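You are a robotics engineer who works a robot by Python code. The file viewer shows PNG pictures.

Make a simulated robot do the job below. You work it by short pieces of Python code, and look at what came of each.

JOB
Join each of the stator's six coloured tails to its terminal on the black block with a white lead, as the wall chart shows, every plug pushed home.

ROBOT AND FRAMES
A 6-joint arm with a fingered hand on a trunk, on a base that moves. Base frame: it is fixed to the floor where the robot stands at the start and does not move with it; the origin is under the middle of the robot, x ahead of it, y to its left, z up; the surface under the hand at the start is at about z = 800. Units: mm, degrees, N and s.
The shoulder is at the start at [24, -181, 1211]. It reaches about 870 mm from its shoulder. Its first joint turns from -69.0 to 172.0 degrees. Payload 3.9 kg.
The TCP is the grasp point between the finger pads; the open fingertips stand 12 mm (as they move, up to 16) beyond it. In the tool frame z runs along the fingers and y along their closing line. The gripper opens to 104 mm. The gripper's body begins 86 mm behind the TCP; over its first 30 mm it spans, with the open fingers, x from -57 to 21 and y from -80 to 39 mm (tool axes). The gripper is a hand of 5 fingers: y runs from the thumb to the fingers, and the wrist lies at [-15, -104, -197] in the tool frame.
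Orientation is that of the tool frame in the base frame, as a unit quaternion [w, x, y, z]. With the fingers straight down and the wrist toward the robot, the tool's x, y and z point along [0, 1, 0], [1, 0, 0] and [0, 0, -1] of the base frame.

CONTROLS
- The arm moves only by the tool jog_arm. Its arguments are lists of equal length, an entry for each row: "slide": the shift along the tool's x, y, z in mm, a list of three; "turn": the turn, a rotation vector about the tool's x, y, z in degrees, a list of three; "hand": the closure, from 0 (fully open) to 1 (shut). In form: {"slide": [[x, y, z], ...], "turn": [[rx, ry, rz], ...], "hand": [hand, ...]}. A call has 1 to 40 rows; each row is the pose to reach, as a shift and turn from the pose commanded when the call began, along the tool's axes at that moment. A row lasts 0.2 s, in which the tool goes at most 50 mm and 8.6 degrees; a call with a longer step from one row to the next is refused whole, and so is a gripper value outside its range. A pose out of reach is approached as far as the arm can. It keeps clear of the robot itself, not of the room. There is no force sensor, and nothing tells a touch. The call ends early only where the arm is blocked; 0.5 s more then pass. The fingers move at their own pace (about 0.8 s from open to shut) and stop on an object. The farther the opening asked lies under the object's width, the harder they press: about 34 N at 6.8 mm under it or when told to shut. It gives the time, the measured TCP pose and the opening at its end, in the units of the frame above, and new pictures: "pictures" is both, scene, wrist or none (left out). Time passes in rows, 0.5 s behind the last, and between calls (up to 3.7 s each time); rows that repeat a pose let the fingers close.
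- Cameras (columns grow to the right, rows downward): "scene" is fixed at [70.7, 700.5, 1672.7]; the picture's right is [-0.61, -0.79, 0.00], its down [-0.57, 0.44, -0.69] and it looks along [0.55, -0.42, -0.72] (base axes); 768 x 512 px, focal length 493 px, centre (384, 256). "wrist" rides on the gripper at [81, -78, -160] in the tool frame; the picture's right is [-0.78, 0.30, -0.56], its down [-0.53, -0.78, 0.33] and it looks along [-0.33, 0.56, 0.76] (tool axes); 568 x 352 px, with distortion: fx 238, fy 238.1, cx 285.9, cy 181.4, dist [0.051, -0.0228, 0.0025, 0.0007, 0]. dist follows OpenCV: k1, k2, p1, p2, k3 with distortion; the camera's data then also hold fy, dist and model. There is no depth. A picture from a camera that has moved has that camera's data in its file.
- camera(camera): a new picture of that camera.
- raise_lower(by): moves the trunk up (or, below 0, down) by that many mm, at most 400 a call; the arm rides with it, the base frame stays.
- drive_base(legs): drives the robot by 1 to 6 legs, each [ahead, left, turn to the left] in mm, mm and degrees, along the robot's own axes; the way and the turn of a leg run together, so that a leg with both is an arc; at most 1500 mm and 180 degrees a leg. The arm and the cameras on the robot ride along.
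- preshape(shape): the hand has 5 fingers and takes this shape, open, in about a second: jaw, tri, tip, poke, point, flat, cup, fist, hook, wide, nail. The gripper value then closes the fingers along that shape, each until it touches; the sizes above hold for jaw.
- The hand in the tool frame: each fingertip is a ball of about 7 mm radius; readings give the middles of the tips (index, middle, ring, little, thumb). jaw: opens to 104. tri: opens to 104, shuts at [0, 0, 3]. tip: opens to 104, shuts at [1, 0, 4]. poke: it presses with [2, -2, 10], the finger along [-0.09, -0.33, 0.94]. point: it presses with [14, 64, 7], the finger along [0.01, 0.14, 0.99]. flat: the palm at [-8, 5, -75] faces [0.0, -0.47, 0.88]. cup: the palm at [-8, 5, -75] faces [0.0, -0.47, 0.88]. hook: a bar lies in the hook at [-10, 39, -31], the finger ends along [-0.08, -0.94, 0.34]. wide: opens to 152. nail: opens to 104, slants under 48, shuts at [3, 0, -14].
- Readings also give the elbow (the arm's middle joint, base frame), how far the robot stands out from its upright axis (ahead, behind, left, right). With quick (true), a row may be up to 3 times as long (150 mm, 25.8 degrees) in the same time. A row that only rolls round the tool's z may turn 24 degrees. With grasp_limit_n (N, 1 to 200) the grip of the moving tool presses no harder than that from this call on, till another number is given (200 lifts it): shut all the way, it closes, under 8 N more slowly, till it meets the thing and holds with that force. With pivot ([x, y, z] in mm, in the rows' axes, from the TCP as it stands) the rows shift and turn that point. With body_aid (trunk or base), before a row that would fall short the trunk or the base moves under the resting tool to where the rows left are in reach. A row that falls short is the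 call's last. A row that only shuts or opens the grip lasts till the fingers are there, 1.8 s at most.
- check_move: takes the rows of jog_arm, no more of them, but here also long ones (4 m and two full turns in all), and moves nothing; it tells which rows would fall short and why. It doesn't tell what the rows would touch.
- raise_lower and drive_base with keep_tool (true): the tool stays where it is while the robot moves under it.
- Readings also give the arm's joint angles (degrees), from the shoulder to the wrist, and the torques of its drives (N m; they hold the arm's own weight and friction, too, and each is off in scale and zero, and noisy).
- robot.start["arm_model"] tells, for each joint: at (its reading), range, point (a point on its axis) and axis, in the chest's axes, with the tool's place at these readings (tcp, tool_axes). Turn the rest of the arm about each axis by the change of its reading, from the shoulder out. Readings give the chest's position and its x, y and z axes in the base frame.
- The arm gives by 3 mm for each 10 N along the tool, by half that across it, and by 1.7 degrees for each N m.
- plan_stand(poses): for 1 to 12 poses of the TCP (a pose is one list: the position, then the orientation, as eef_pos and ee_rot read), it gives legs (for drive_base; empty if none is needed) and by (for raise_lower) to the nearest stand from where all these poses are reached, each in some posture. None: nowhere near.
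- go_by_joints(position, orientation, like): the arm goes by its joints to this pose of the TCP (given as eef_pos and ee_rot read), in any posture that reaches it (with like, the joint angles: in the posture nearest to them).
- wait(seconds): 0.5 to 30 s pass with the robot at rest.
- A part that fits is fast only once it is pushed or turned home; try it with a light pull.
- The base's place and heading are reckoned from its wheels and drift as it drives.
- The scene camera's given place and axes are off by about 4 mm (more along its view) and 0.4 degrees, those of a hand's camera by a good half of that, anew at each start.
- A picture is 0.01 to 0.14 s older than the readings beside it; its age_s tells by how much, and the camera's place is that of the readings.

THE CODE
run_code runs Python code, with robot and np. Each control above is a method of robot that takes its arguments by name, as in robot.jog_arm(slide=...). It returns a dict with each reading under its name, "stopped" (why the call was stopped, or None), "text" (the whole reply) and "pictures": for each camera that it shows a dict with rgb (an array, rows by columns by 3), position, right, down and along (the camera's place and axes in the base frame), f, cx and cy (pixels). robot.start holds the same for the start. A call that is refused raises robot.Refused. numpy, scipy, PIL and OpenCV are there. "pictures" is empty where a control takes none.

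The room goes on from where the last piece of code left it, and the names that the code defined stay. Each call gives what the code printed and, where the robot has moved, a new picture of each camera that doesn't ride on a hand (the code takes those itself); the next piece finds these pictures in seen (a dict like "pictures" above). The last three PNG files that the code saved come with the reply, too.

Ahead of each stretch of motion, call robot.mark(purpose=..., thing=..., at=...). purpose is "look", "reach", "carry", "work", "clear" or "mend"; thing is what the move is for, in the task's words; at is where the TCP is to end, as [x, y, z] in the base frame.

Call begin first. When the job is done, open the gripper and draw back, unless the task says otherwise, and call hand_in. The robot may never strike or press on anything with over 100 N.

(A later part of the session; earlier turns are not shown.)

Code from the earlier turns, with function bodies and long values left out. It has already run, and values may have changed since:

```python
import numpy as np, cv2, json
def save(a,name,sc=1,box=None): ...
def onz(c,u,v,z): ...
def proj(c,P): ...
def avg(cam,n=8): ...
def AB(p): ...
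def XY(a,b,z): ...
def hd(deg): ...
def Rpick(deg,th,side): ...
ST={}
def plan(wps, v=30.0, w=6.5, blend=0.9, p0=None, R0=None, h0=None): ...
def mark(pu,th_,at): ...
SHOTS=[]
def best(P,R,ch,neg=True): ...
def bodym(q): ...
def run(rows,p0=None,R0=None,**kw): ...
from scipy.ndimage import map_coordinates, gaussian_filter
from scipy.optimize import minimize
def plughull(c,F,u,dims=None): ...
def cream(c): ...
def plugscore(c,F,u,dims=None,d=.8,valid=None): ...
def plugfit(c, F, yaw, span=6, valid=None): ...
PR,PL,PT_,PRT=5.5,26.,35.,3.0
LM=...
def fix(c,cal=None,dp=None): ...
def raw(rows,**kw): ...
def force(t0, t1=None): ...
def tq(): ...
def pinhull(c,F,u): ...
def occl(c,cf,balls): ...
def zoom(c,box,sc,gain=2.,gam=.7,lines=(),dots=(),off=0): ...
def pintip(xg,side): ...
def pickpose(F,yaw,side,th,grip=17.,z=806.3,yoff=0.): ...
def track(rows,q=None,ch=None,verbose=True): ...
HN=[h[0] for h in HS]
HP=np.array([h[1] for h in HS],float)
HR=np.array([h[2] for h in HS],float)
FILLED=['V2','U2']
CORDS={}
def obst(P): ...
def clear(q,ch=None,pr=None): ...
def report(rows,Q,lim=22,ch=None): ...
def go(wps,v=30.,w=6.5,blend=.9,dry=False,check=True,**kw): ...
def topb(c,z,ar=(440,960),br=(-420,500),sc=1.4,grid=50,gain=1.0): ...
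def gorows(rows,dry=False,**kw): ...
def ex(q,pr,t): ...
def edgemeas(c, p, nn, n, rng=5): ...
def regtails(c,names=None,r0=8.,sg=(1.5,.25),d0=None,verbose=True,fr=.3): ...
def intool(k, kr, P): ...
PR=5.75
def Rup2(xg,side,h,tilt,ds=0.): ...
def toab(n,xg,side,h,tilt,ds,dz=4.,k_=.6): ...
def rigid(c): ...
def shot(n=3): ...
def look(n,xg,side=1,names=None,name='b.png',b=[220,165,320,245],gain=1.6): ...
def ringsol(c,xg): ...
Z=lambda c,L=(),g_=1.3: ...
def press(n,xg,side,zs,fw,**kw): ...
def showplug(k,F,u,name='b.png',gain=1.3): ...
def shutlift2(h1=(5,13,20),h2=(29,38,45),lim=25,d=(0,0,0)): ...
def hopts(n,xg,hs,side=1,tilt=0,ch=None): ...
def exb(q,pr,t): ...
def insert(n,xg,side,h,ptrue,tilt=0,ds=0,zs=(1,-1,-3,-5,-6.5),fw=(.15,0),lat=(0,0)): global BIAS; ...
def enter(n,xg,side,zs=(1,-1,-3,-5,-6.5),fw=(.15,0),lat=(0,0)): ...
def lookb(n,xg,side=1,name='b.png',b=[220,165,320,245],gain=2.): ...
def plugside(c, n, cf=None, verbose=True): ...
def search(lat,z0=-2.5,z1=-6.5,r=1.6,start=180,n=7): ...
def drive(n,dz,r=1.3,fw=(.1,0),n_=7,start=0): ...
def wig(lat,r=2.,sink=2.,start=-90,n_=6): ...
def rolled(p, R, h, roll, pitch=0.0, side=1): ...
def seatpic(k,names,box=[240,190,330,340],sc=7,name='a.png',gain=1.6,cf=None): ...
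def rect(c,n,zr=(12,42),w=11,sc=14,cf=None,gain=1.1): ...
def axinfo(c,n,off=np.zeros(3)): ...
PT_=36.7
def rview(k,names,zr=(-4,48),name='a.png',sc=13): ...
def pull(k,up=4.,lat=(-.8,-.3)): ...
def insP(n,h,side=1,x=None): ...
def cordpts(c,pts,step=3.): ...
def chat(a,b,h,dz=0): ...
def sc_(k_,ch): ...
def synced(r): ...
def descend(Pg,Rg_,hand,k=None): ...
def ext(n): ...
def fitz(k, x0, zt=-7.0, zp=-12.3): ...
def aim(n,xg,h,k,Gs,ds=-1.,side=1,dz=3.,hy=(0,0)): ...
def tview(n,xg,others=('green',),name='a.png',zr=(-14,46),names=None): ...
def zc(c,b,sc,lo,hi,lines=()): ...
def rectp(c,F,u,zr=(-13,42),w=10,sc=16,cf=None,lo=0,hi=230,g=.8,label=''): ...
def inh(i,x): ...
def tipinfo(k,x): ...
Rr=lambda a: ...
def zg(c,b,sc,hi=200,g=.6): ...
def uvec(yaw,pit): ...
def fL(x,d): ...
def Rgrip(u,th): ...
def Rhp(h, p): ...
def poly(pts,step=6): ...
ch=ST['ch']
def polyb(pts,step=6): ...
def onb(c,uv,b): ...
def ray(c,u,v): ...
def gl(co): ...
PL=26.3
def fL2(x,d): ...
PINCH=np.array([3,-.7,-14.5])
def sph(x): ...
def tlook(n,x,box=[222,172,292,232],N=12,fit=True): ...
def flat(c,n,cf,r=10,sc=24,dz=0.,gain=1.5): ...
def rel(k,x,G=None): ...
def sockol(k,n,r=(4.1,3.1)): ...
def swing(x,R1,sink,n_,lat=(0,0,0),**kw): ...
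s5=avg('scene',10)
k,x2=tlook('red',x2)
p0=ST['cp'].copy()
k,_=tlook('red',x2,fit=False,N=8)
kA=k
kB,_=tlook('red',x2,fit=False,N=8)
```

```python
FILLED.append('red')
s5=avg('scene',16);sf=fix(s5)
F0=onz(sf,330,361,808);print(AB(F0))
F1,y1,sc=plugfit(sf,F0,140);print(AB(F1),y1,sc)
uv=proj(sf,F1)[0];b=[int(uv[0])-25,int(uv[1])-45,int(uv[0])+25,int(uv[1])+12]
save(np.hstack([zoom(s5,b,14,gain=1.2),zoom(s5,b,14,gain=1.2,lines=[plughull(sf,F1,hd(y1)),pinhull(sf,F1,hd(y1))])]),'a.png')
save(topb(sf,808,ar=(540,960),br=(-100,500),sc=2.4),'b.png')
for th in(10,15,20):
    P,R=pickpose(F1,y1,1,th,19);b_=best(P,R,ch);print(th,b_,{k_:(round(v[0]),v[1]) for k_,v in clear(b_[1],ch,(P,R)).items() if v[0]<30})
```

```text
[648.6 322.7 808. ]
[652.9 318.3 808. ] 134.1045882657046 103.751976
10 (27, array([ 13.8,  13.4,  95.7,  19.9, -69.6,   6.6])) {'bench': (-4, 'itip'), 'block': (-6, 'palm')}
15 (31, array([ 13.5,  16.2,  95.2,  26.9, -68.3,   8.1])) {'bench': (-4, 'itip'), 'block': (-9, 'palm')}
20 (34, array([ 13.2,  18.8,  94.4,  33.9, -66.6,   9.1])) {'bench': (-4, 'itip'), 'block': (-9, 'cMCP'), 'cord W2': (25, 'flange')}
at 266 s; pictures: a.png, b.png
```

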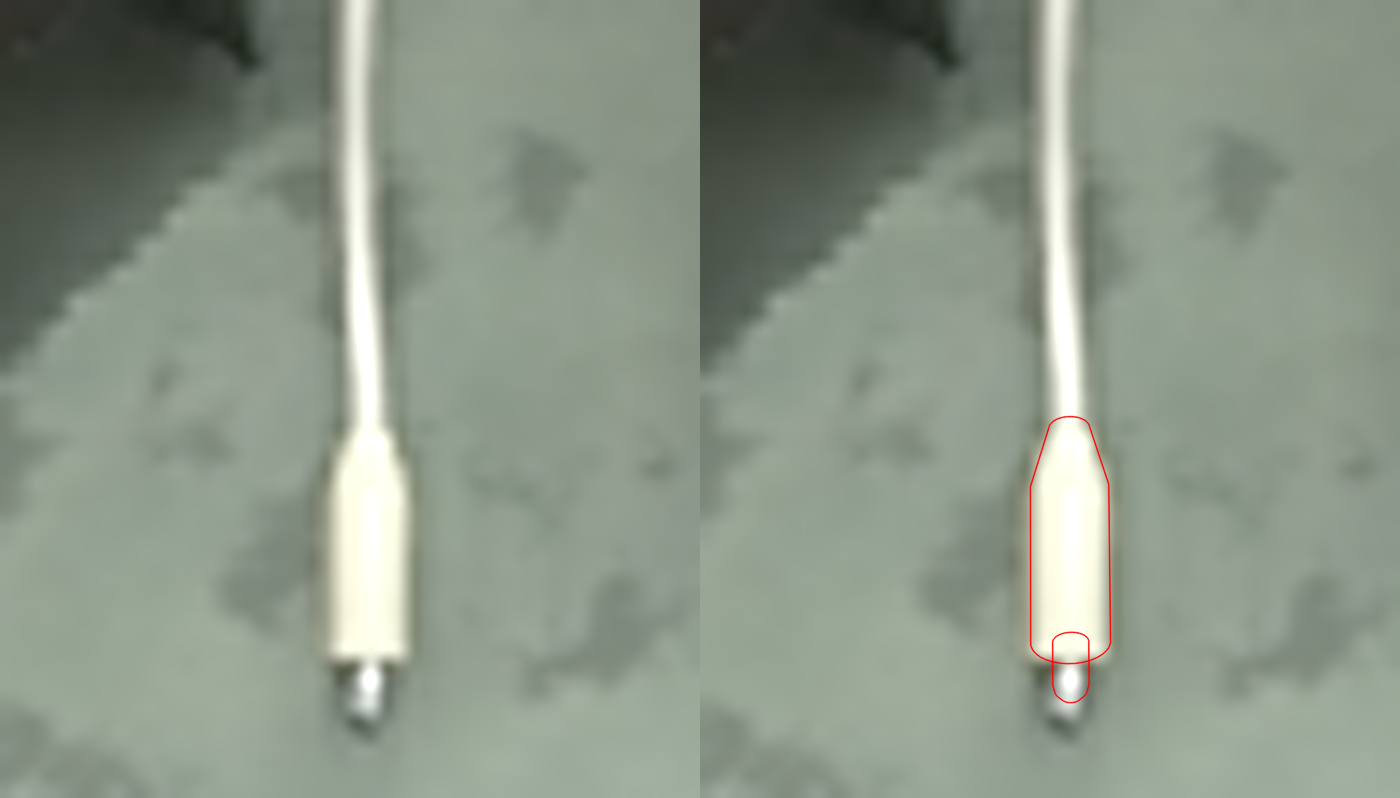

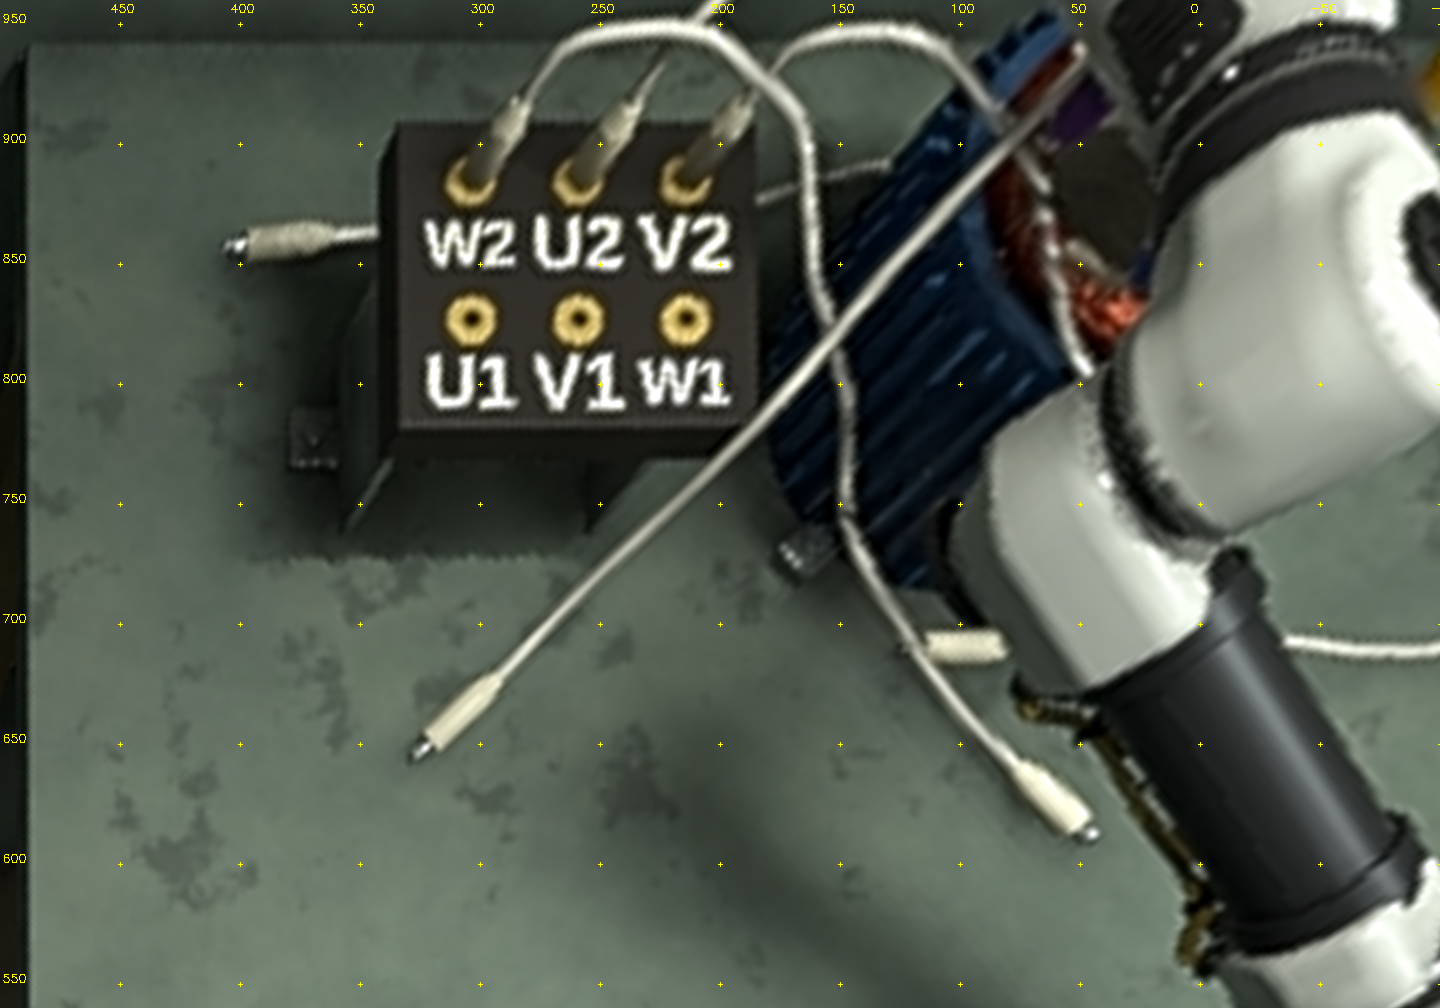

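```python
p0=ST['cp'].copy();hh=hd(-40)
pe=XY(720,225,1075)
mark('clear','white lead: let go of the plug in the red tail',pe)
rows=[(p0+[0,0,-2.5],ST['cR'],.9),(p0+[0,0,-2.5],ST['cR'],.8),(p0+[0,0,-2.5],ST['cR'],.8)]
rows+=plan([(p0-hh*38+[0,0,10],None,.8,14),(p0-hh*85+[0,0,50],Rhp(-42,28),.8),(pe,Rhp(-44,48),.8)],v=28,p0=p0+[0,0,-2.5],R0=ST['cR'],h0=.8)
gorows(rows)
k=shot(8);s5=avg('scene',12)
save(zoom(s5,[200,130,460,400],5,gain=1.1),'b.png');save(zoom(k,[0,0,568,352],3,gain=1.2),'c.png')
```

```text
rows 15 err 0 maxstep 7.4 margin 16.0 body 17.4 14 min|q6| 56.0 minq4 93.0 end [ 36.1   2.9 111.5 -30.2 -99.1 -33. ]
  near: {'red': (13, 'itip', 3), 'green': (28, 'tIP', 0), 'blue': (17, 'tmeta', 3), 'purple': (24, 'palm', 2), 'plug green': (25, 'tIP', 0), 'plug red': (1, 'itip', 0), 'cord V2': (22, 'iMCP', 5)}
t 269.7 stopped None pos [648.3, 383.6, 1074.6] AB [ 718.4  226.7 1074.6] gap 21.2 tips [2.7, 17.9, -14.4] [3.2, -18.1, -15.2] 
  q [36.1, 2.6, 0.0, 112.1, -30.4, -99.3, -33.5] tq [12.49, 2.9, 0.58, 4.54, -0.64, 0.96, -0.01] chest [67.7, 122.3, 1236.2]
  miss [-2.   1.3 -0.4] [-0.1 -0.   0.2]
at 270 s; pictures: scene, b.png, c.png
```

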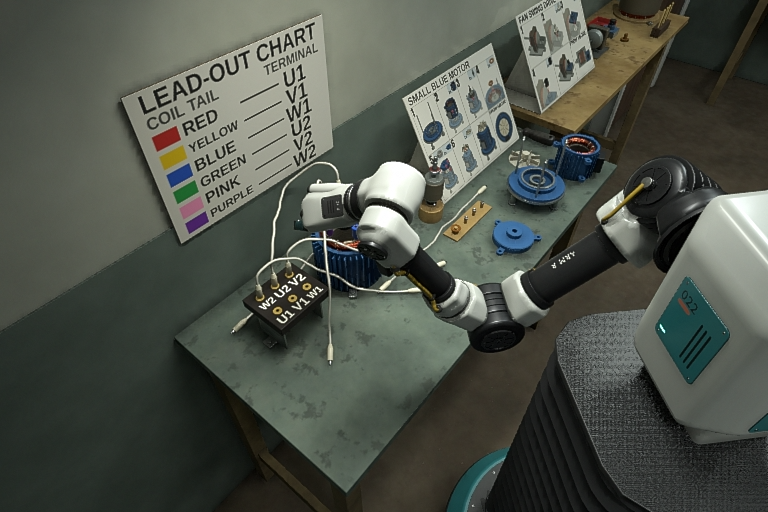

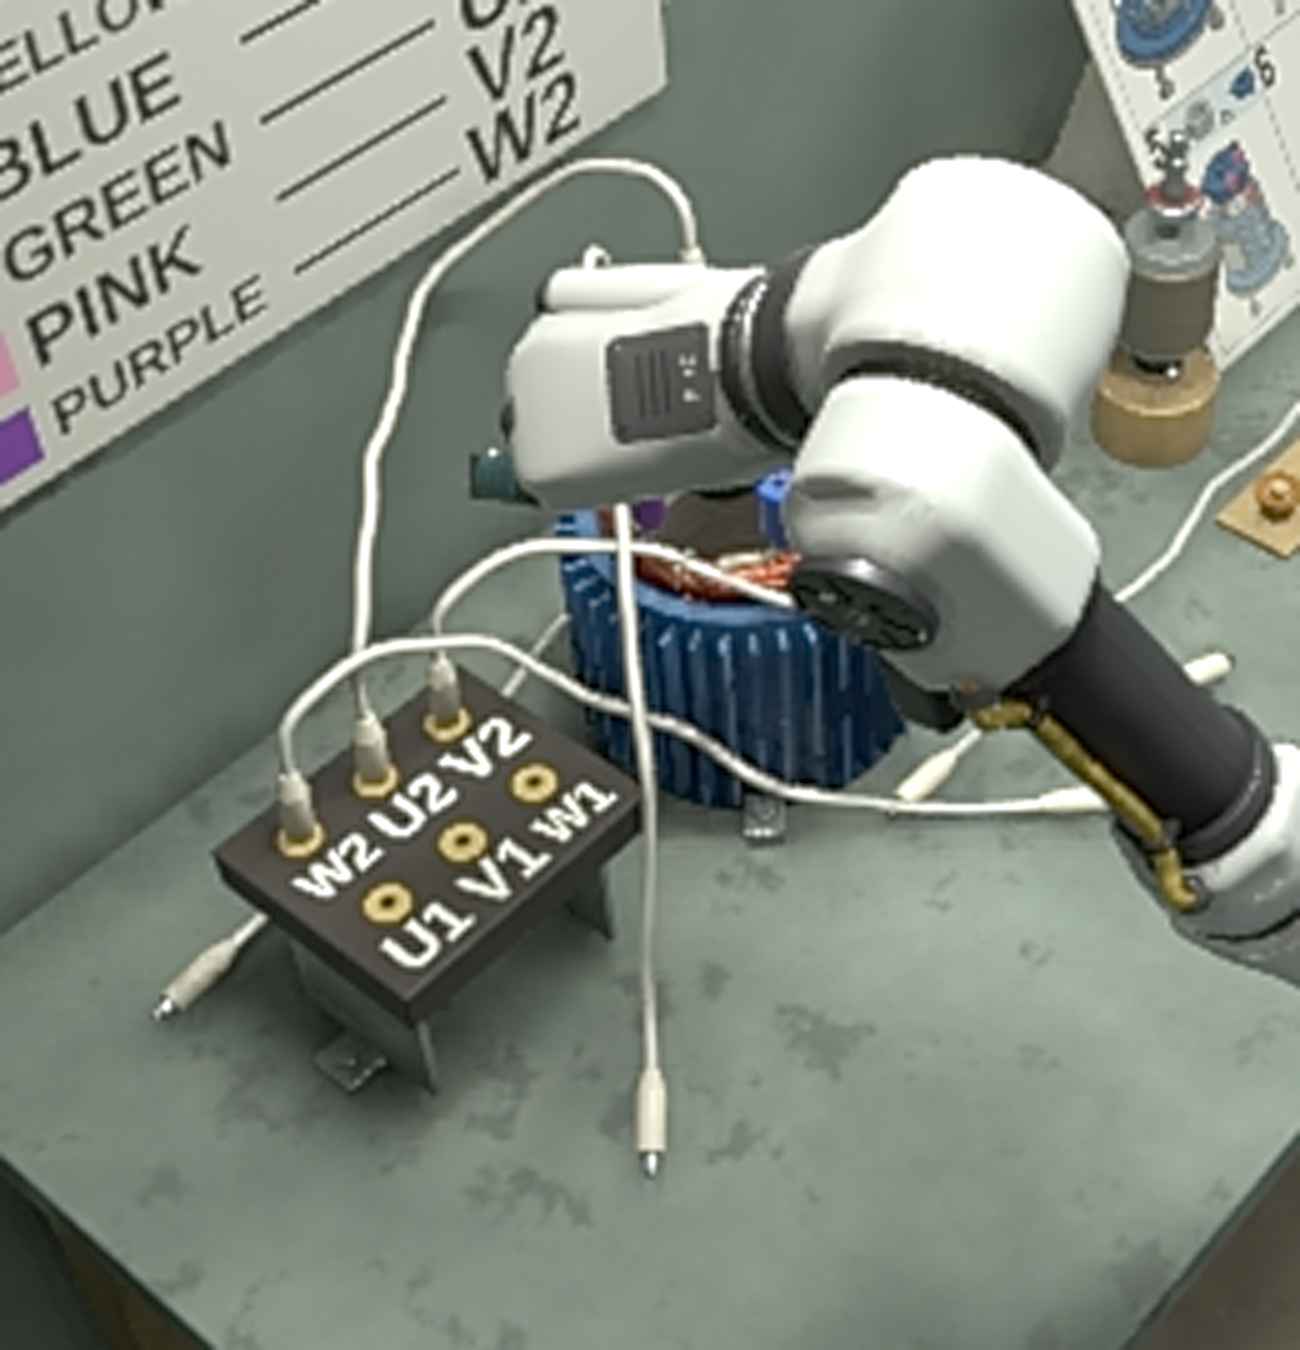

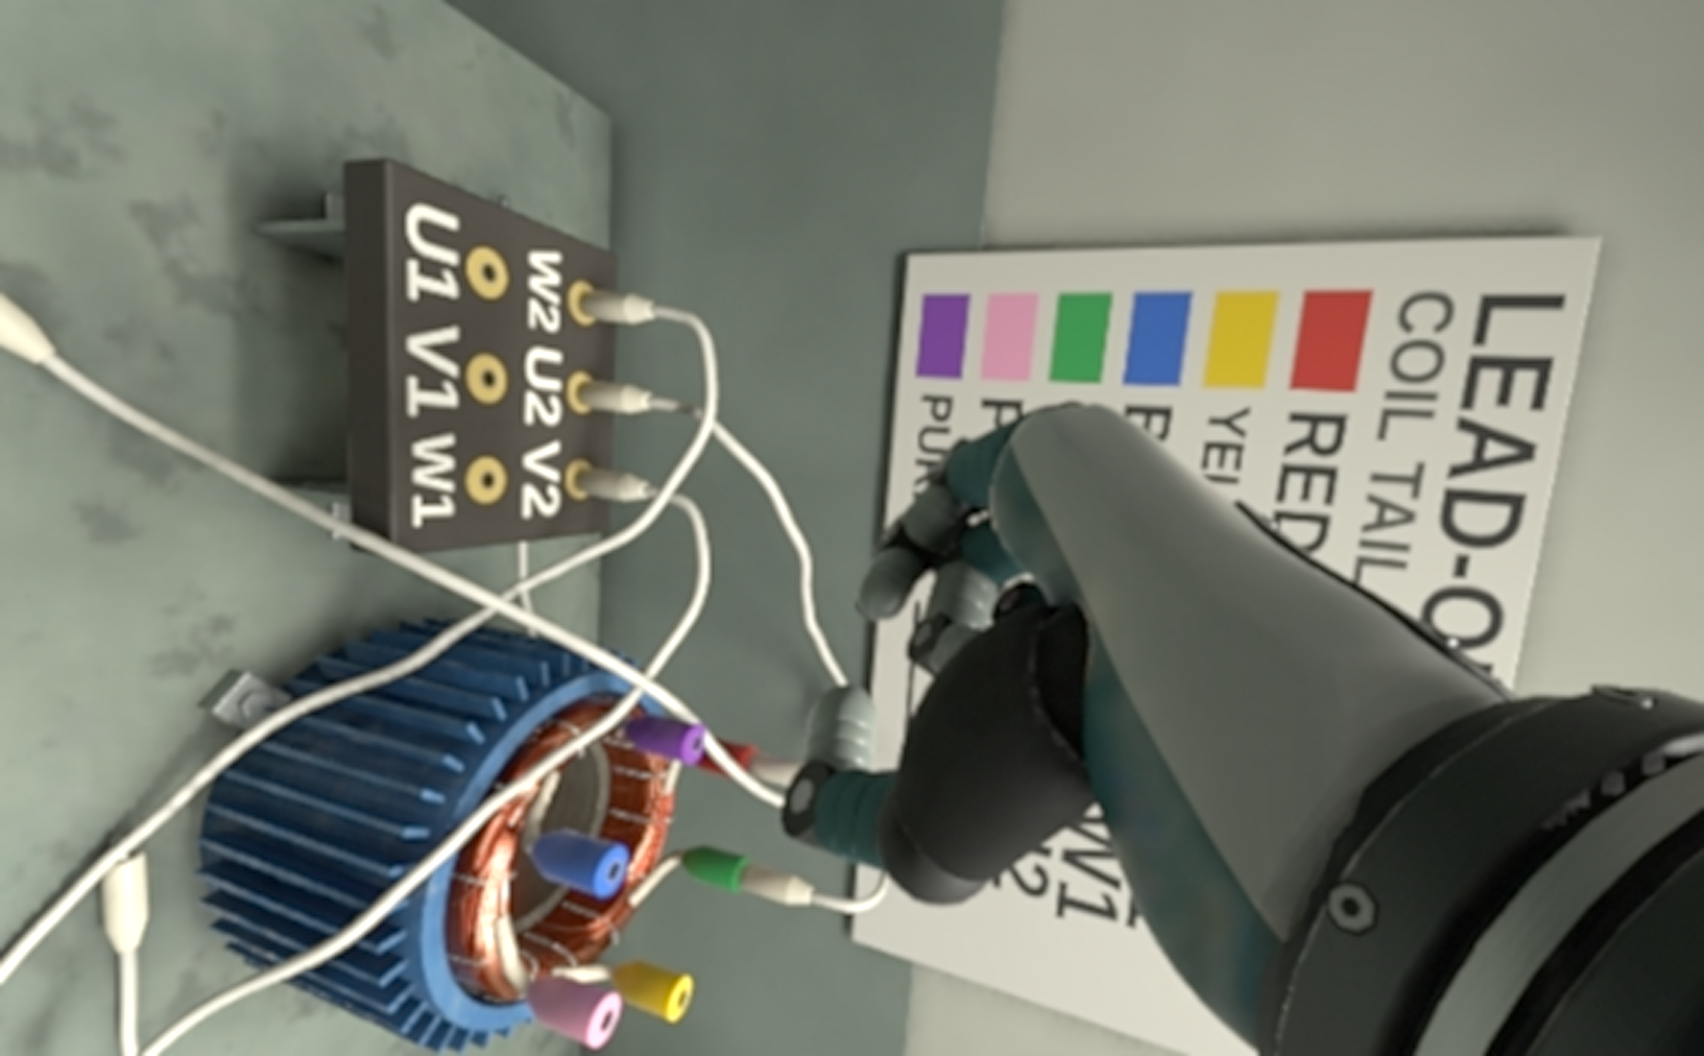

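```python
sf=fix(s5);F1,y1,sc=plugfit(sf,XY(648,321,808),134);print(AB(F1),y1,sc)
def clr(P,R,lim=25,skip=('bench',),ch=None):
    ch=ch or ST['ch'];b_=best(P,R,ch)
    return b_[0],(None if b_[1] is None else {k_:(round(v[0]),v[1]) for k_,v in clear(b_[1],ch,(P,R)).items() if v[0]<lim and k_ not in skip})
for th in(-15,-10,-5,0,5,10,18):
    print(th,[clr(*pickpose(F1+d,y1+dy,1,th,19)) for d,dy in((0,0),(0,-10),(25*hd(-136),6))])
print(HN,HR);print(HP)
```

```text
[653.  318.3 808. ] 133.6929247554491 98.04755
-15 [(10, {'block': (8, 'cMCP')}), (6, {'block': (11, 'cMCP')}), (9, {'block': (24, 'cMCP')})]
-10 [(13, {'block': (3, 'cMCP')}), (9, {'block': (8, 'cMCP')}), (13, {'block': (19, 'cMCP')})]
-5 [(17, {'block': (-1, 'cMCP')}), (12, {'block': (4, 'cMCP')}), (17, {'block': (14, 'cMCP')})]
0 [(20, {'block': (-4, 'cMCP')}), (16, {'block': (2, 'cMCP')}), (22, {'block': (10, 'cMCP')})]
5 [(24, {'block': (-3, 'cMCP')}), (19, {'block': (1, 'cMCP')}), (26, {'block': (7, 'cMCP')})]
10 [(28, {'block': (-6, 'palm')}), (22, {'block': (3, 'palm')}), (30, {'block': (7, 'cMCP')})]
18 [(33, {'block': (-8, 'palm')}), (28, {'block': (0, 'palm')}), (36, {'block': (2, 'palm')})]
['tIP', 'tprox', 'tMCP', 'tmeta', 'tbase', 'ttip', 'itip', 'iDIP', 'imid', 'iPIP', 'iprox', 'iMCP', 'cDIP', 'cmid', 'cPIP', 'cprox', 'cMCP', 'ctip', 'cDIP', 'cmid', 'cPIP', 'cprox', 'cMCP', 'ctip', 'cDIP', 'cmid', 'cPIP', 'cprox', 'cMCP', 'ctip', 'palm', 'palm', 'palm', 'palm', 'palm', 'palm', 'flange', 'flange2', 'wrist', 'cam', 'bracket'] [10. 10. 13. 16. 17.  7.  7.  8.  8.  9. 10. 13.  8.  8.  9. 10. 12.  7.  8.  8.  9. 10. 12.  7.  8.  8.  9. 10. 12.  7. 18. 18. 18. 18. 18. 18. 37. 40. 50.
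 24. 18.]
[[   3.   -38.   -17. ]
 [   3.   -44.   -35. ]
 [   4.   -49.   -55. ]
 [   5.   -50.   -75. ]
 [   5.   -48.   -95. ]
 [   3.   -16.   -15. ]
 [   3.    13.   -13. ]
 [   3.    31.   -15. ]
 [   4.    39.   -26. ]
 [   5.    46.   -38. ]
 [   6.    38.   -58. ]
 [   9.    28.   -80. ]
 [  -9.     7.   -30. ]
 [  -9.    20.   -31. ]
 [  -9.    32.   -31. ]
 [  -9.    28.   -58. ]
 [ -12.    25.   -80. ]
 [  -9.    -5.   -47. ]
 [ -26.     7.   -35. ]
 [ -26.    20.   -36. ]
 [ -26.    32.   -36. ]
 [ -26.    28.   -60.5]
 [ -29.    25.   -80. ]
 [ -26.    -5.   -52. ]
 [ -42.     7.   -44. ]
 [ -42.    20.   -45. ]
 [ -42.    32.   -45. ]
 [ -42.    28.   -65. ]
 [ -45.    25.   -80. ]
 [ -42.    -5.   -61. ]
 [   4.    10.   -93. ]
 [   4.   -20.  -108. ]
 [ -17.    10.   -93. ]
 [ -17.   -20.  -108. ]
 [ -40.    10.   -93. ]
 [ -40.   -20.  -108. ]
 [ -15.   -45.  -119. ]
 [ -15.   -75.  -158. ]
 [ -15.  -104.  -197. ]
 [  85.   -84.  -169. ]
 [  45.   -80.  -165. ]]
at 270 s; pictures: none, as the robot has not moved
```

```python
F2=XY(622,290,808);y2=148
for th in(-15,0,18):print(th,clr(*pickpose(F2,y2,1,th,19)))
CORDS['L1']=polyb([(684,286,814),(705,264,845),(740,230,905),(775,195,965),(800,170,980),(835,135,988)])
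Pg,Rg_=pickpose(F1,y1-4,1,-15,19,z=806.5);Ph=Pg+[0,0,18]
wps=[(XY(650,270,1010),Rhp(-42,60),.8),(XY(635,300,900),Rhp(-48,72),.8),(Ph,Rg_,.8,18)]
rows,Q=go(wps,v=30,dry=True);print([round(bodym(q)) for q in Q],Q[:,1].round())
```

```text
-15 (11, {})
0 (25, {'block': (20, 'cMCP')})
18 (40, {'block': (9, 'palm')})
rows 16 err 0 maxstep 4.7 margin 14.0 body 0.8 8 min|q6| 72.0 minq4 94.0 end [ 16.4  -1.   94.2 -17.8 -72.5   1.3]
  near: {'block': (6, 'cPIP', 14), 'bench': (15, 'itip', 15), 'cord L1': (18, 'cDIP', 15)}
[18, 16, 12, 8, 5, 3, 2, 1, 1, 1, 2, 3, 4, 5, 6, 6] [ 3.  2. -2. -5. -7. -8. -9. -8. -8. -7. -6. -4. -3. -2. -1. -1.]
at 270 s; pictures: scene
```

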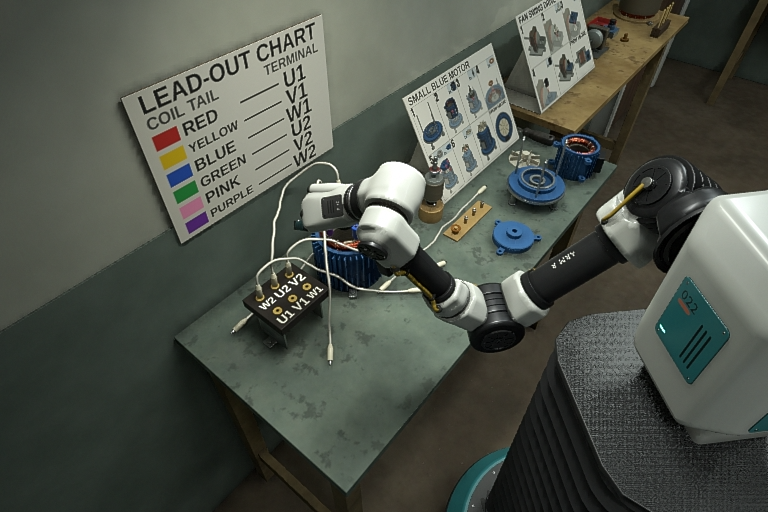

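```python
Pg,Rg_=pickpose(F1,y1-4,1,-12,19,z=806.5);Ph=Pg+[0,0,16]+XY(-5,-3,0);print(AB(Ph))
wps=[(XY(665,245,1020),Rhp(-38,72),.8),(XY(640,275,920),Rhp(-42,86),.8),(XY(646,292,850),Rhp(-47,82),.8),(Ph,Rg_,.8,16)]
rows,Q=go(wps,v=30,dry=True);print([round(bodym(q)) for q in Q],Q[:,4].round())
```

```text
[664.  296.  809.5]
rows 16 err 0 maxstep 8.0 margin 6.0 body 6.8 15 min|q6| 73.0 minq4 96.0 end [ 15.2   0.2  96.1 -14.  -73.2   2.2]
  near: {'block': (11, 'cPIP', 13), 'bench': (13, 'itip', 15), 'cord L1': (15, 'cDIP', 15)}
[18, 18, 19, 20, 21, 21, 20, 19, 17, 14, 10, 8, 7, 7, 7, 7] [-100. -102. -105. -108. -109. -108. -105. -101.  -97.  -92.  -86.  -82.  -78.  -75.  -73.  -73.]
at 270 s; pictures: scene
```

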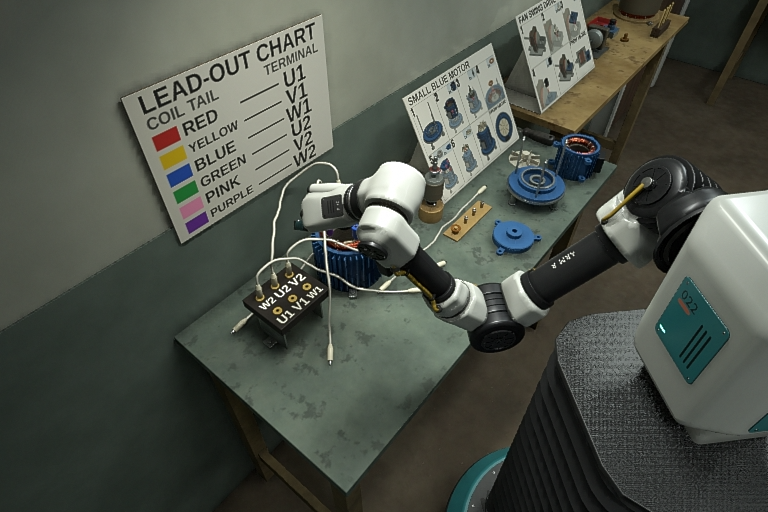

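```python
mark('reach','red tail\'s white lead: its free plug',Pg)
run(rows,ST['cp'],ST['cR'])
k=shot(8);kf=fix(k)
def fitfree(k,sf,F,yaw,pit=5.,ws=.6,zlow=None):
    kf=fix(k);val=occl(k,kf,[(k['R']@np.array(k['tips'][4])+k['p'],8.5),(k['R']@(np.array(k['tips'][4])+[0,-9,-1])+k['p'],9.5),(k['R']@np.array(k['tips'][0])+k['p'],8.)])
    def f(x,d):
        u=uvec(x[3],x[4]);F_=XY(x[0],x[1],x[2]);low=min((F_+7*u)[2]-2.6,F_[2]-5.75*np.cos(np.radians(x[4])),(F_-26.3*u)[2]-5.75)
        return -(plugscore(sf,F_+XY(x[5],x[6],0),u,d=d)*ws if sf is not None else 0)-plugscore(kf,F_,u,d=d,valid=val)+.5*((x[5]**2+x[6]**2)/1.5)+.5*((low-802.2)/.5)**2
    x=np.r_[AB(F),yaw,pit,0,0]
    for d in(1.5,.8,.8):x=minimize(f,x,args=(d,),method='Nelder-Mead',options=dict(initial_simplex=x+np.vstack([np.zeros(7),np.diag([1.5,1.5,.7,4,4.,1,1])*d]),xatol=.03,fatol=.01,maxfev=3000)).x
    print('F',x[:3],'yaw',x[3].round(1),'pitch',x[4].round(1),'scene shift',x[5:],round(-f(x,.8),1));return XY(*x[:3]),uvec(x[3],x[4]),x[3],x[4]
F1,u1,y1,pt1=fitfree(k,sf,F1,y1);showplug(k,F1,u1)
```

```text
t 273.3 stopped None pos [578.5, 440.9, 809.8] AB [663.4 298.3 809.8] gap 21.2 tips [2.7, 17.9, -14.4] [3.2, -18.1, -15.2] 
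  q [15.2, -0.4, 0.0, 96.4, -14.7, -73.4, 2.0] tq [9.83, 2.94, 0.53, 6.97, -0.82, 0.92, -0.05] chest [67.3, 122.0, 1236.2]
  miss [-1.2  2.1  0.3] [-0.2 -0.2 -0.1]
F [652.5 320.  808.3] yaw 136.2 pitch -1.0 scene shift [-0.  -1.9] 92.5
at 273 s; pictures: scene, b.png
```

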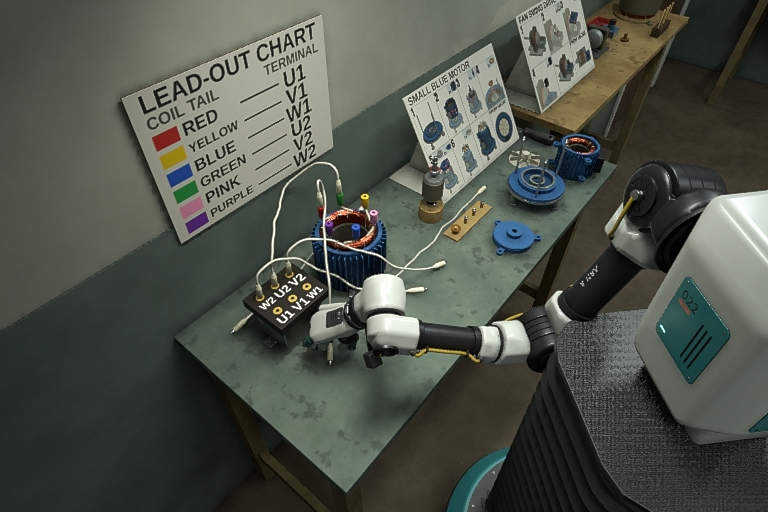

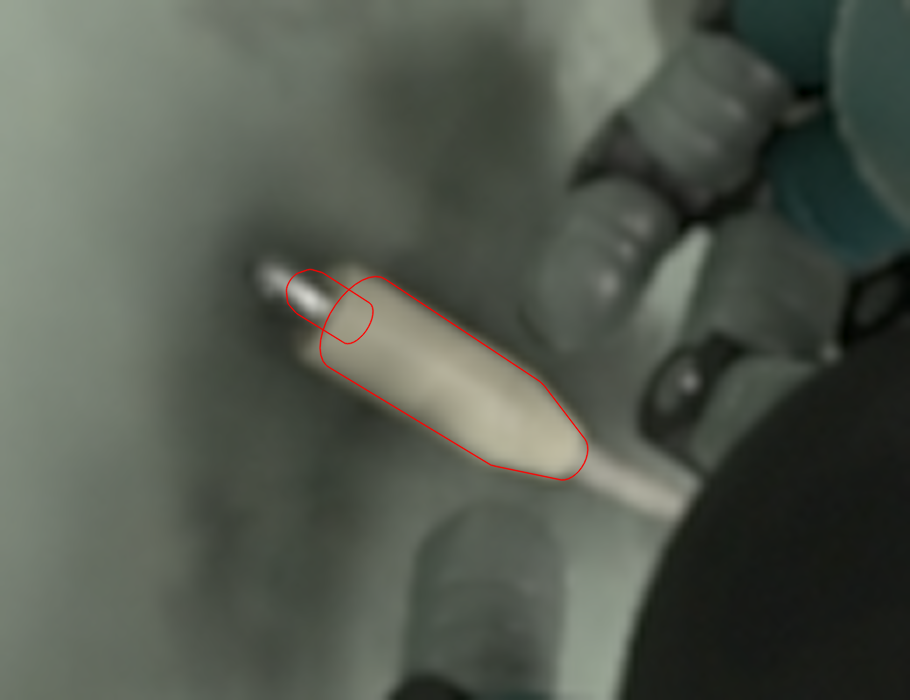

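```python
def barrelol(c,F,u):
    # bright outline: the face is left out where the camera sees it
    v=F-np.array(c['position']);v/=np.linalg.norm(v);s=np.cross(u,v);s/=np.linalg.norm(s);nr=np.cross(s,u);nr*=-np.sign(nr@v)
    t=np.linspace(0,np.pi,9)[:,None];face=F+PR*(np.cos(t)*s+np.sin(t)*nr)
    E=F-PT_*u;sg=1 if (u@v)<0 else -1;end=E+PRT*(-np.cos(t)*s+sg*np.sin(t)*nr)
    return proj(c,np.vstack([face,F-PL*u-PR*s,end,F-PL*u+PR*s]))
def bscore(c,F,u,d=.8,valid=None):
    P=barrelol(c,F,u);A=.5*np.sum(P[:,0]*np.roll(P[:,1],-1)-P[:,1]*np.roll(P[:,0],-1));g=cream(c);tot=0;n_=0
    for i in range(len(P)):
        a,b=P[i],P[(i+1)%len(P)];L=np.linalg.norm(b-a);m=14 if i in(8,19) else 6 if i in(9,18) else 1
        q=a+(b-a)*((np.arange(m)+.5)/m)[:,None];nn=np.array([b[1]-a[1],a[0]-b[0]])/max(L,1e-6)*np.sign(A)
        s_=lambda z,im=g:map_coordinates(im,[z[:,1],z[:,0]],order=1,mode='nearest')
        e=s_(q-d*nn)-s_(q+d*nn)
        if valid is not None:e=e*s_(q,valid)
        w=.25 if 10<=i<18 else 1.;tot+=e.sum()*w;n_+=m*w
    return tot/n_
def fitfree(k,sf,F,yaw,pit=5.,ws=.6):
    kf=fix(k);val=occl(k,kf,[(k['R']@np.array(k['tips'][4])+k['p'],8.5),(k['R']@(np.array(k['tips'][4])+[0,-9,-1])+k['p'],9.5),(k['R']@np.array(k['tips'][0])+k['p'],8.)])
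    def f(x,d):
        u=uvec(x[3],x[4]);F_=XY(x[0],x[1],x[2]);low=min((F_+7*u)[2]-2.6,F_[2]-5.75*np.cos(np.radians(x[4])),(F_-26.3*u)[2]-5.75)
        return -(bscore(sf,F_+XY(x[5],x[6],0),u,d=d)*ws if sf is not None else 0)-bscore(kf,F_,u,d=d,valid=val)+.5*((x[5]**2+x[6]**2)/1.5)+.5*((low-802.2)/.5)**2
    x=np.r_[AB(F),yaw,pit,0,0]
    for d in(1.5,.8,.8):x=minimize(f,x,args=(d,),method='Nelder-Mead',options=dict(initial_simplex=x+np.vstack([np.zeros(7),np.diag([1.5,1.5,.7,4,4.,1,1])*d]),xatol=.03,fatol=.02,maxfev=1500)).x
    print('F',x[:3],'yaw',x[3].round(1),'pitch',x[4].round(1),'scene shift',x[5:],round(-f(x,.8),1));return XY(*x[:3]),uvec(x[3],x[4]),x[3],x[4]
F1,u1,y1,pt1=fitfree(k,sf,F1+3*u1,y1,8.);showplug(k,F1,u1)
```

```text
F [649.  323.  807.8] yaw 132.4 pitch 9.3 scene shift [ 1.1 -1.3] 91.9
at 273 s; pictures: b.png
```

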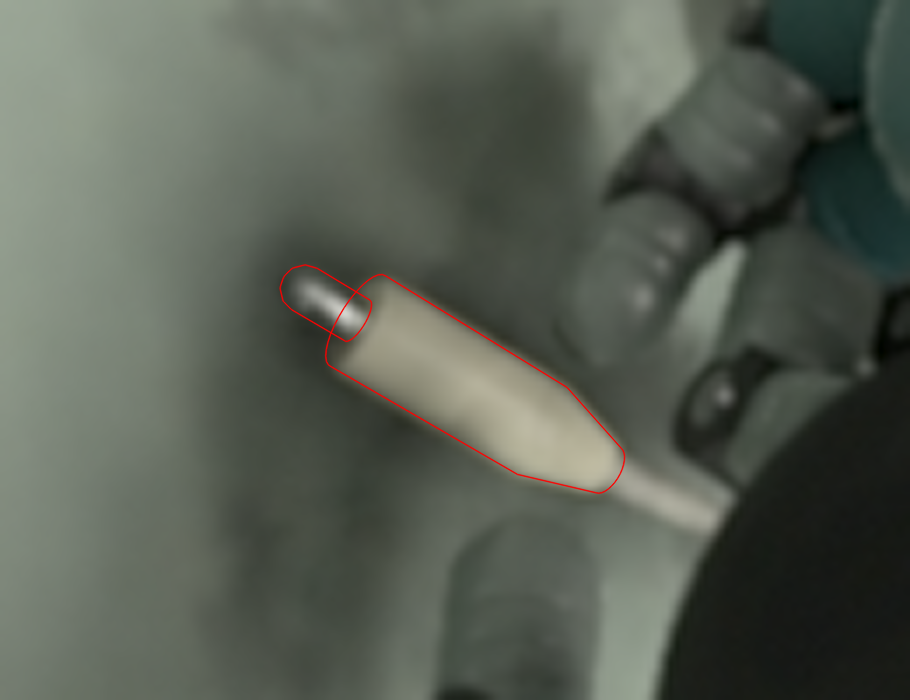

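```python
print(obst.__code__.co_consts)
c=fix(SHOTS[110])
for nm,uv in(('top front left',(386/3,160/3)),('top front right',(397/3,551/3))):print(nm,AB(onz(c,uv[0],uv[1],898)))
for th in(-5,0,5,10):
    print(th,[clr(F1-19*u1-Rpick(y1+dy,th,1)@PINCH,Rpick(y1+dy,th,1)) for dy in(0,-6,-12)])
```

```text
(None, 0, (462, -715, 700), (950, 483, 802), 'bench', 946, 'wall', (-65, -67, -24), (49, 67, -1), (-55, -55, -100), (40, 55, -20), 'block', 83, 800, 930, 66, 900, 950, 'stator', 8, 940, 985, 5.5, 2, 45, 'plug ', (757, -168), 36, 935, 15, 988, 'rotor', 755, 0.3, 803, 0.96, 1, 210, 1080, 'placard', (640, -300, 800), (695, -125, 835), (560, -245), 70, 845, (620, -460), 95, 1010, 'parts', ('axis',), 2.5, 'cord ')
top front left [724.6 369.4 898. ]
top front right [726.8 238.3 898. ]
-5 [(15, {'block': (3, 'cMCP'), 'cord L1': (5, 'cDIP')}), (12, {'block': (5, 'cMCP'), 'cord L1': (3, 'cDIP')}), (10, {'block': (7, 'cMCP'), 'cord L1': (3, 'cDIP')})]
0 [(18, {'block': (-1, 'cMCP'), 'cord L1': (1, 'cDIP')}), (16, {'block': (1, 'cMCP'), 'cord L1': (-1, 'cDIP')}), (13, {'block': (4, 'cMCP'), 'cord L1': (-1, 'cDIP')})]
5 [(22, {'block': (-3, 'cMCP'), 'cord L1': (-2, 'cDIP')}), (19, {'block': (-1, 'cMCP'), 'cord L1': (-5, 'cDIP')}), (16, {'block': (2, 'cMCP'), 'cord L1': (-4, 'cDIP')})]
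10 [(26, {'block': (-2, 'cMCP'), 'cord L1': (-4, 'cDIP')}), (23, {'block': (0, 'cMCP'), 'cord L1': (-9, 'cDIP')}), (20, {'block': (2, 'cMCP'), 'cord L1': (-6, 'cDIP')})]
at 273 s; pictures: none, as the robot has not moved
```

```python
Rg_=Rpick(y1-8,-2,1);Pg=F1-18.5*u1-Rg_@PINCH;off=k['p']-k['cp'];print(clr(Pg,Rg_),AB(off))
rows=plan([(Pg-off*[1,1,0]+[0,0,-.8],Rg_,.8,6)],w=3,p0=ST['cp'],R0=ST['cR'],blend=.6)
t0=tq();gorows(rows);print(force(t0))
def ingrip(F,u,name='a.png'):
    k=shot(8);kf=fix(k);Ft=k['R'].T@(F-k['p']);ut=k['R'].T@u;print('axis at x=3',Ft+ut*(3-Ft[0])/ut[0],'grip',round((Ft[0]-3)/ut[0],1),'pitch',np.degrees(np.arcsin(ut[2])).round(1),'skew',np.degrees(np.arcsin(ut[1])).round(1))
    save(zoom(k,[215,160,335,260],9,gain=1.3,lines=[plughull(kf,F,u),pinhull(kf,F,u)]),name);return k
k=ingrip(F1,u1)
```

```text
(13, {'block': (4, 'cMCP'), 'cord L1': (1, 'cDIP')}) [-0.2  2.2 -0. ]
rows 6 err 0 maxstep 2.2 margin 23.0 body 6.9 0 min|q6| 72.0 minq4 95.0 end [ 15.1   3.2  94.6  -6.1 -71.8  11.5]
  near: {'bench': (0, 'itip', 5), 'block': (4, 'cMCP', 5), 'cord L1': (-1, 'cDIP', 5)}
t 274.9 stopped None pos [576.5, 448.2, 795.4] AB [663.1 305.9 795.4] gap 21.2 tips [2.7, 17.9, -14.4] [3.2, -18.1, -15.2] 
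  q [14.8, 2.6, 0.0, 95.2, -6.7, -72.1, 11.5] tq [10.72, 2.69, 0.41, 6.77, -0.88, 0.96, -0.04] chest [67.5, 121.9, 1236.2]
  miss [-1.3  0.8 -0.2] [-0.1  0.1 -0.1]
[-0.3 -0.2 -0.2]
axis at x=3 [  3.    0.8 -15.4] grip 19.0 pitch 7.3 skew -8.0
at 275 s; pictures: scene, a.png
```

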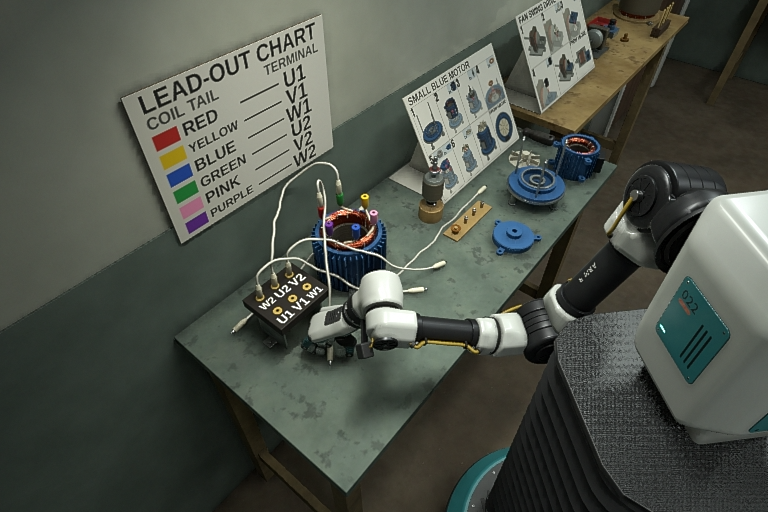

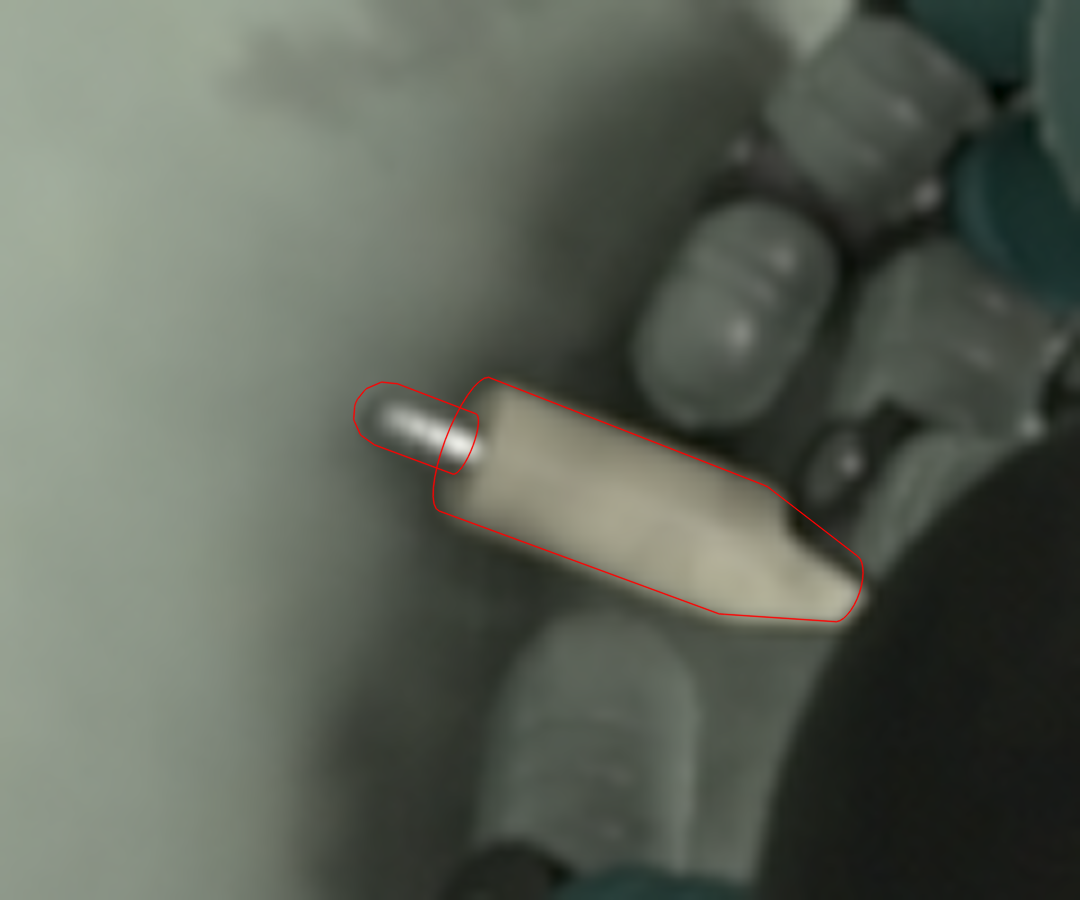

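```python
p1=ST['cp'].copy();R1=ST['cR'].copy();xU=np.array([-1.5,-14.3,19,6,-4.]);tp=pintip(xU,1)
hU=20;Rh=Rhp(hU,35);Phv=LM['U1']+[0,0,13]-Rh@tp
lift=[p1+XY(-a_,-.3*a_,z) for a_,z in((1,5),(4,12),(9,20),(15,28))]
wps=[(XY(640,300,880),Rhp(-32,76),1.),(XY(690,320,950),Rhp(0,50),1.),(Phv+[0,0,16]+XY(-6,-2,0),Rh,1.,22),(Phv,Rh,1.,9)]
rows=plan(wps,v=26,w=6.5,p0=lift[-1],R0=R1,h0=1.);CORDS.pop('L1');Q,ok=track(rows);report(rows,Q,lim=30);print([round(bodym(q)) for q in Q]);assert ok
for p in(0,6,12):print(p,clr(LM['U1']+[0,0,-10]-Rhp(hU,p)@tp,Rhp(hU,p),skip=()))
raw([(p1,None,1.)],grasp_limit_n=5);k0=shot(3)
mark('carry','red tail\'s white lead: its free plug to U1',Phv)
raw([(p,None,1.) for p in lift],grasp_limit_n=15);k1=shot(4)
b=np.array([232,165,312,240]);save(np.hstack([zg(c,b,8) for c in(k,k0,k1)]),'a.png')
```

```text
rows 20 err 0 maxstep 6.9 margin 24.0 body 8.1 2 min|q6| 56.0 minq4 94.0 end [ 24.9  19.8  94.5  36.2 -56.1 -82.9]
  near: {'bench': (28, 'itip', 0), 'block': (18, 'cPIP', 0), 'cord W2': (13, 'flange', 19), 'plug U2': (16, 'tIP', 19), 'cord G': (19, 'tIP', 19), 'plug W2': (23, 'ttip', 19)}
[8, 8, 8, 8, 8, 8, 9, 10, 10, 12, 13, 15, 18, 21, 24, 27, 29, 29, 29, 29]
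0 (8, {'bench': (11, 'cam'), 'block': (2, 'tmeta')})
6 (14, {'block': (8, 'tmeta')})
12 (20, {'block': (10, 'tIP')})
t 276.1 stopped None pos [576.5, 448.3, 795.4] AB [663.1 306.  795.4] gap 9.0 tips [3.7, 10.4, -13.3] [3.1, -12.5, -16.2] 
  q [14.8, 2.6, 0.0, 95.2, -6.8, -72.1, 11.5] tq [10.24, 2.89, 0.64, 6.86, -0.87, 0.93, -0.04] chest [67.4, 121.9, 1236.2]
  miss [-1.3  0.9 -0.2] [-0.1  0.1 -0.1]
t 277.5 stopped None pos [562.7, 441.9, 824.2] AB [648.2 302.9 824.2] gap 5.1 tips [4.1, 9.4, -12.5] [2.1, -11.8, -16.5] 
  q [14.1, 1.3, 0.0, 102.0, -7.8, -78.0, 10.5] tq [10.23, 3.08, 0.63, 6.39, -0.71, 0.84, -0.03] chest [67.3, 121.9, 1236.2]
  miss [-1.5  2.3  0.6] [-0.1  0.1 -0.1]
at 277 s; pictures: scene, a.png
```

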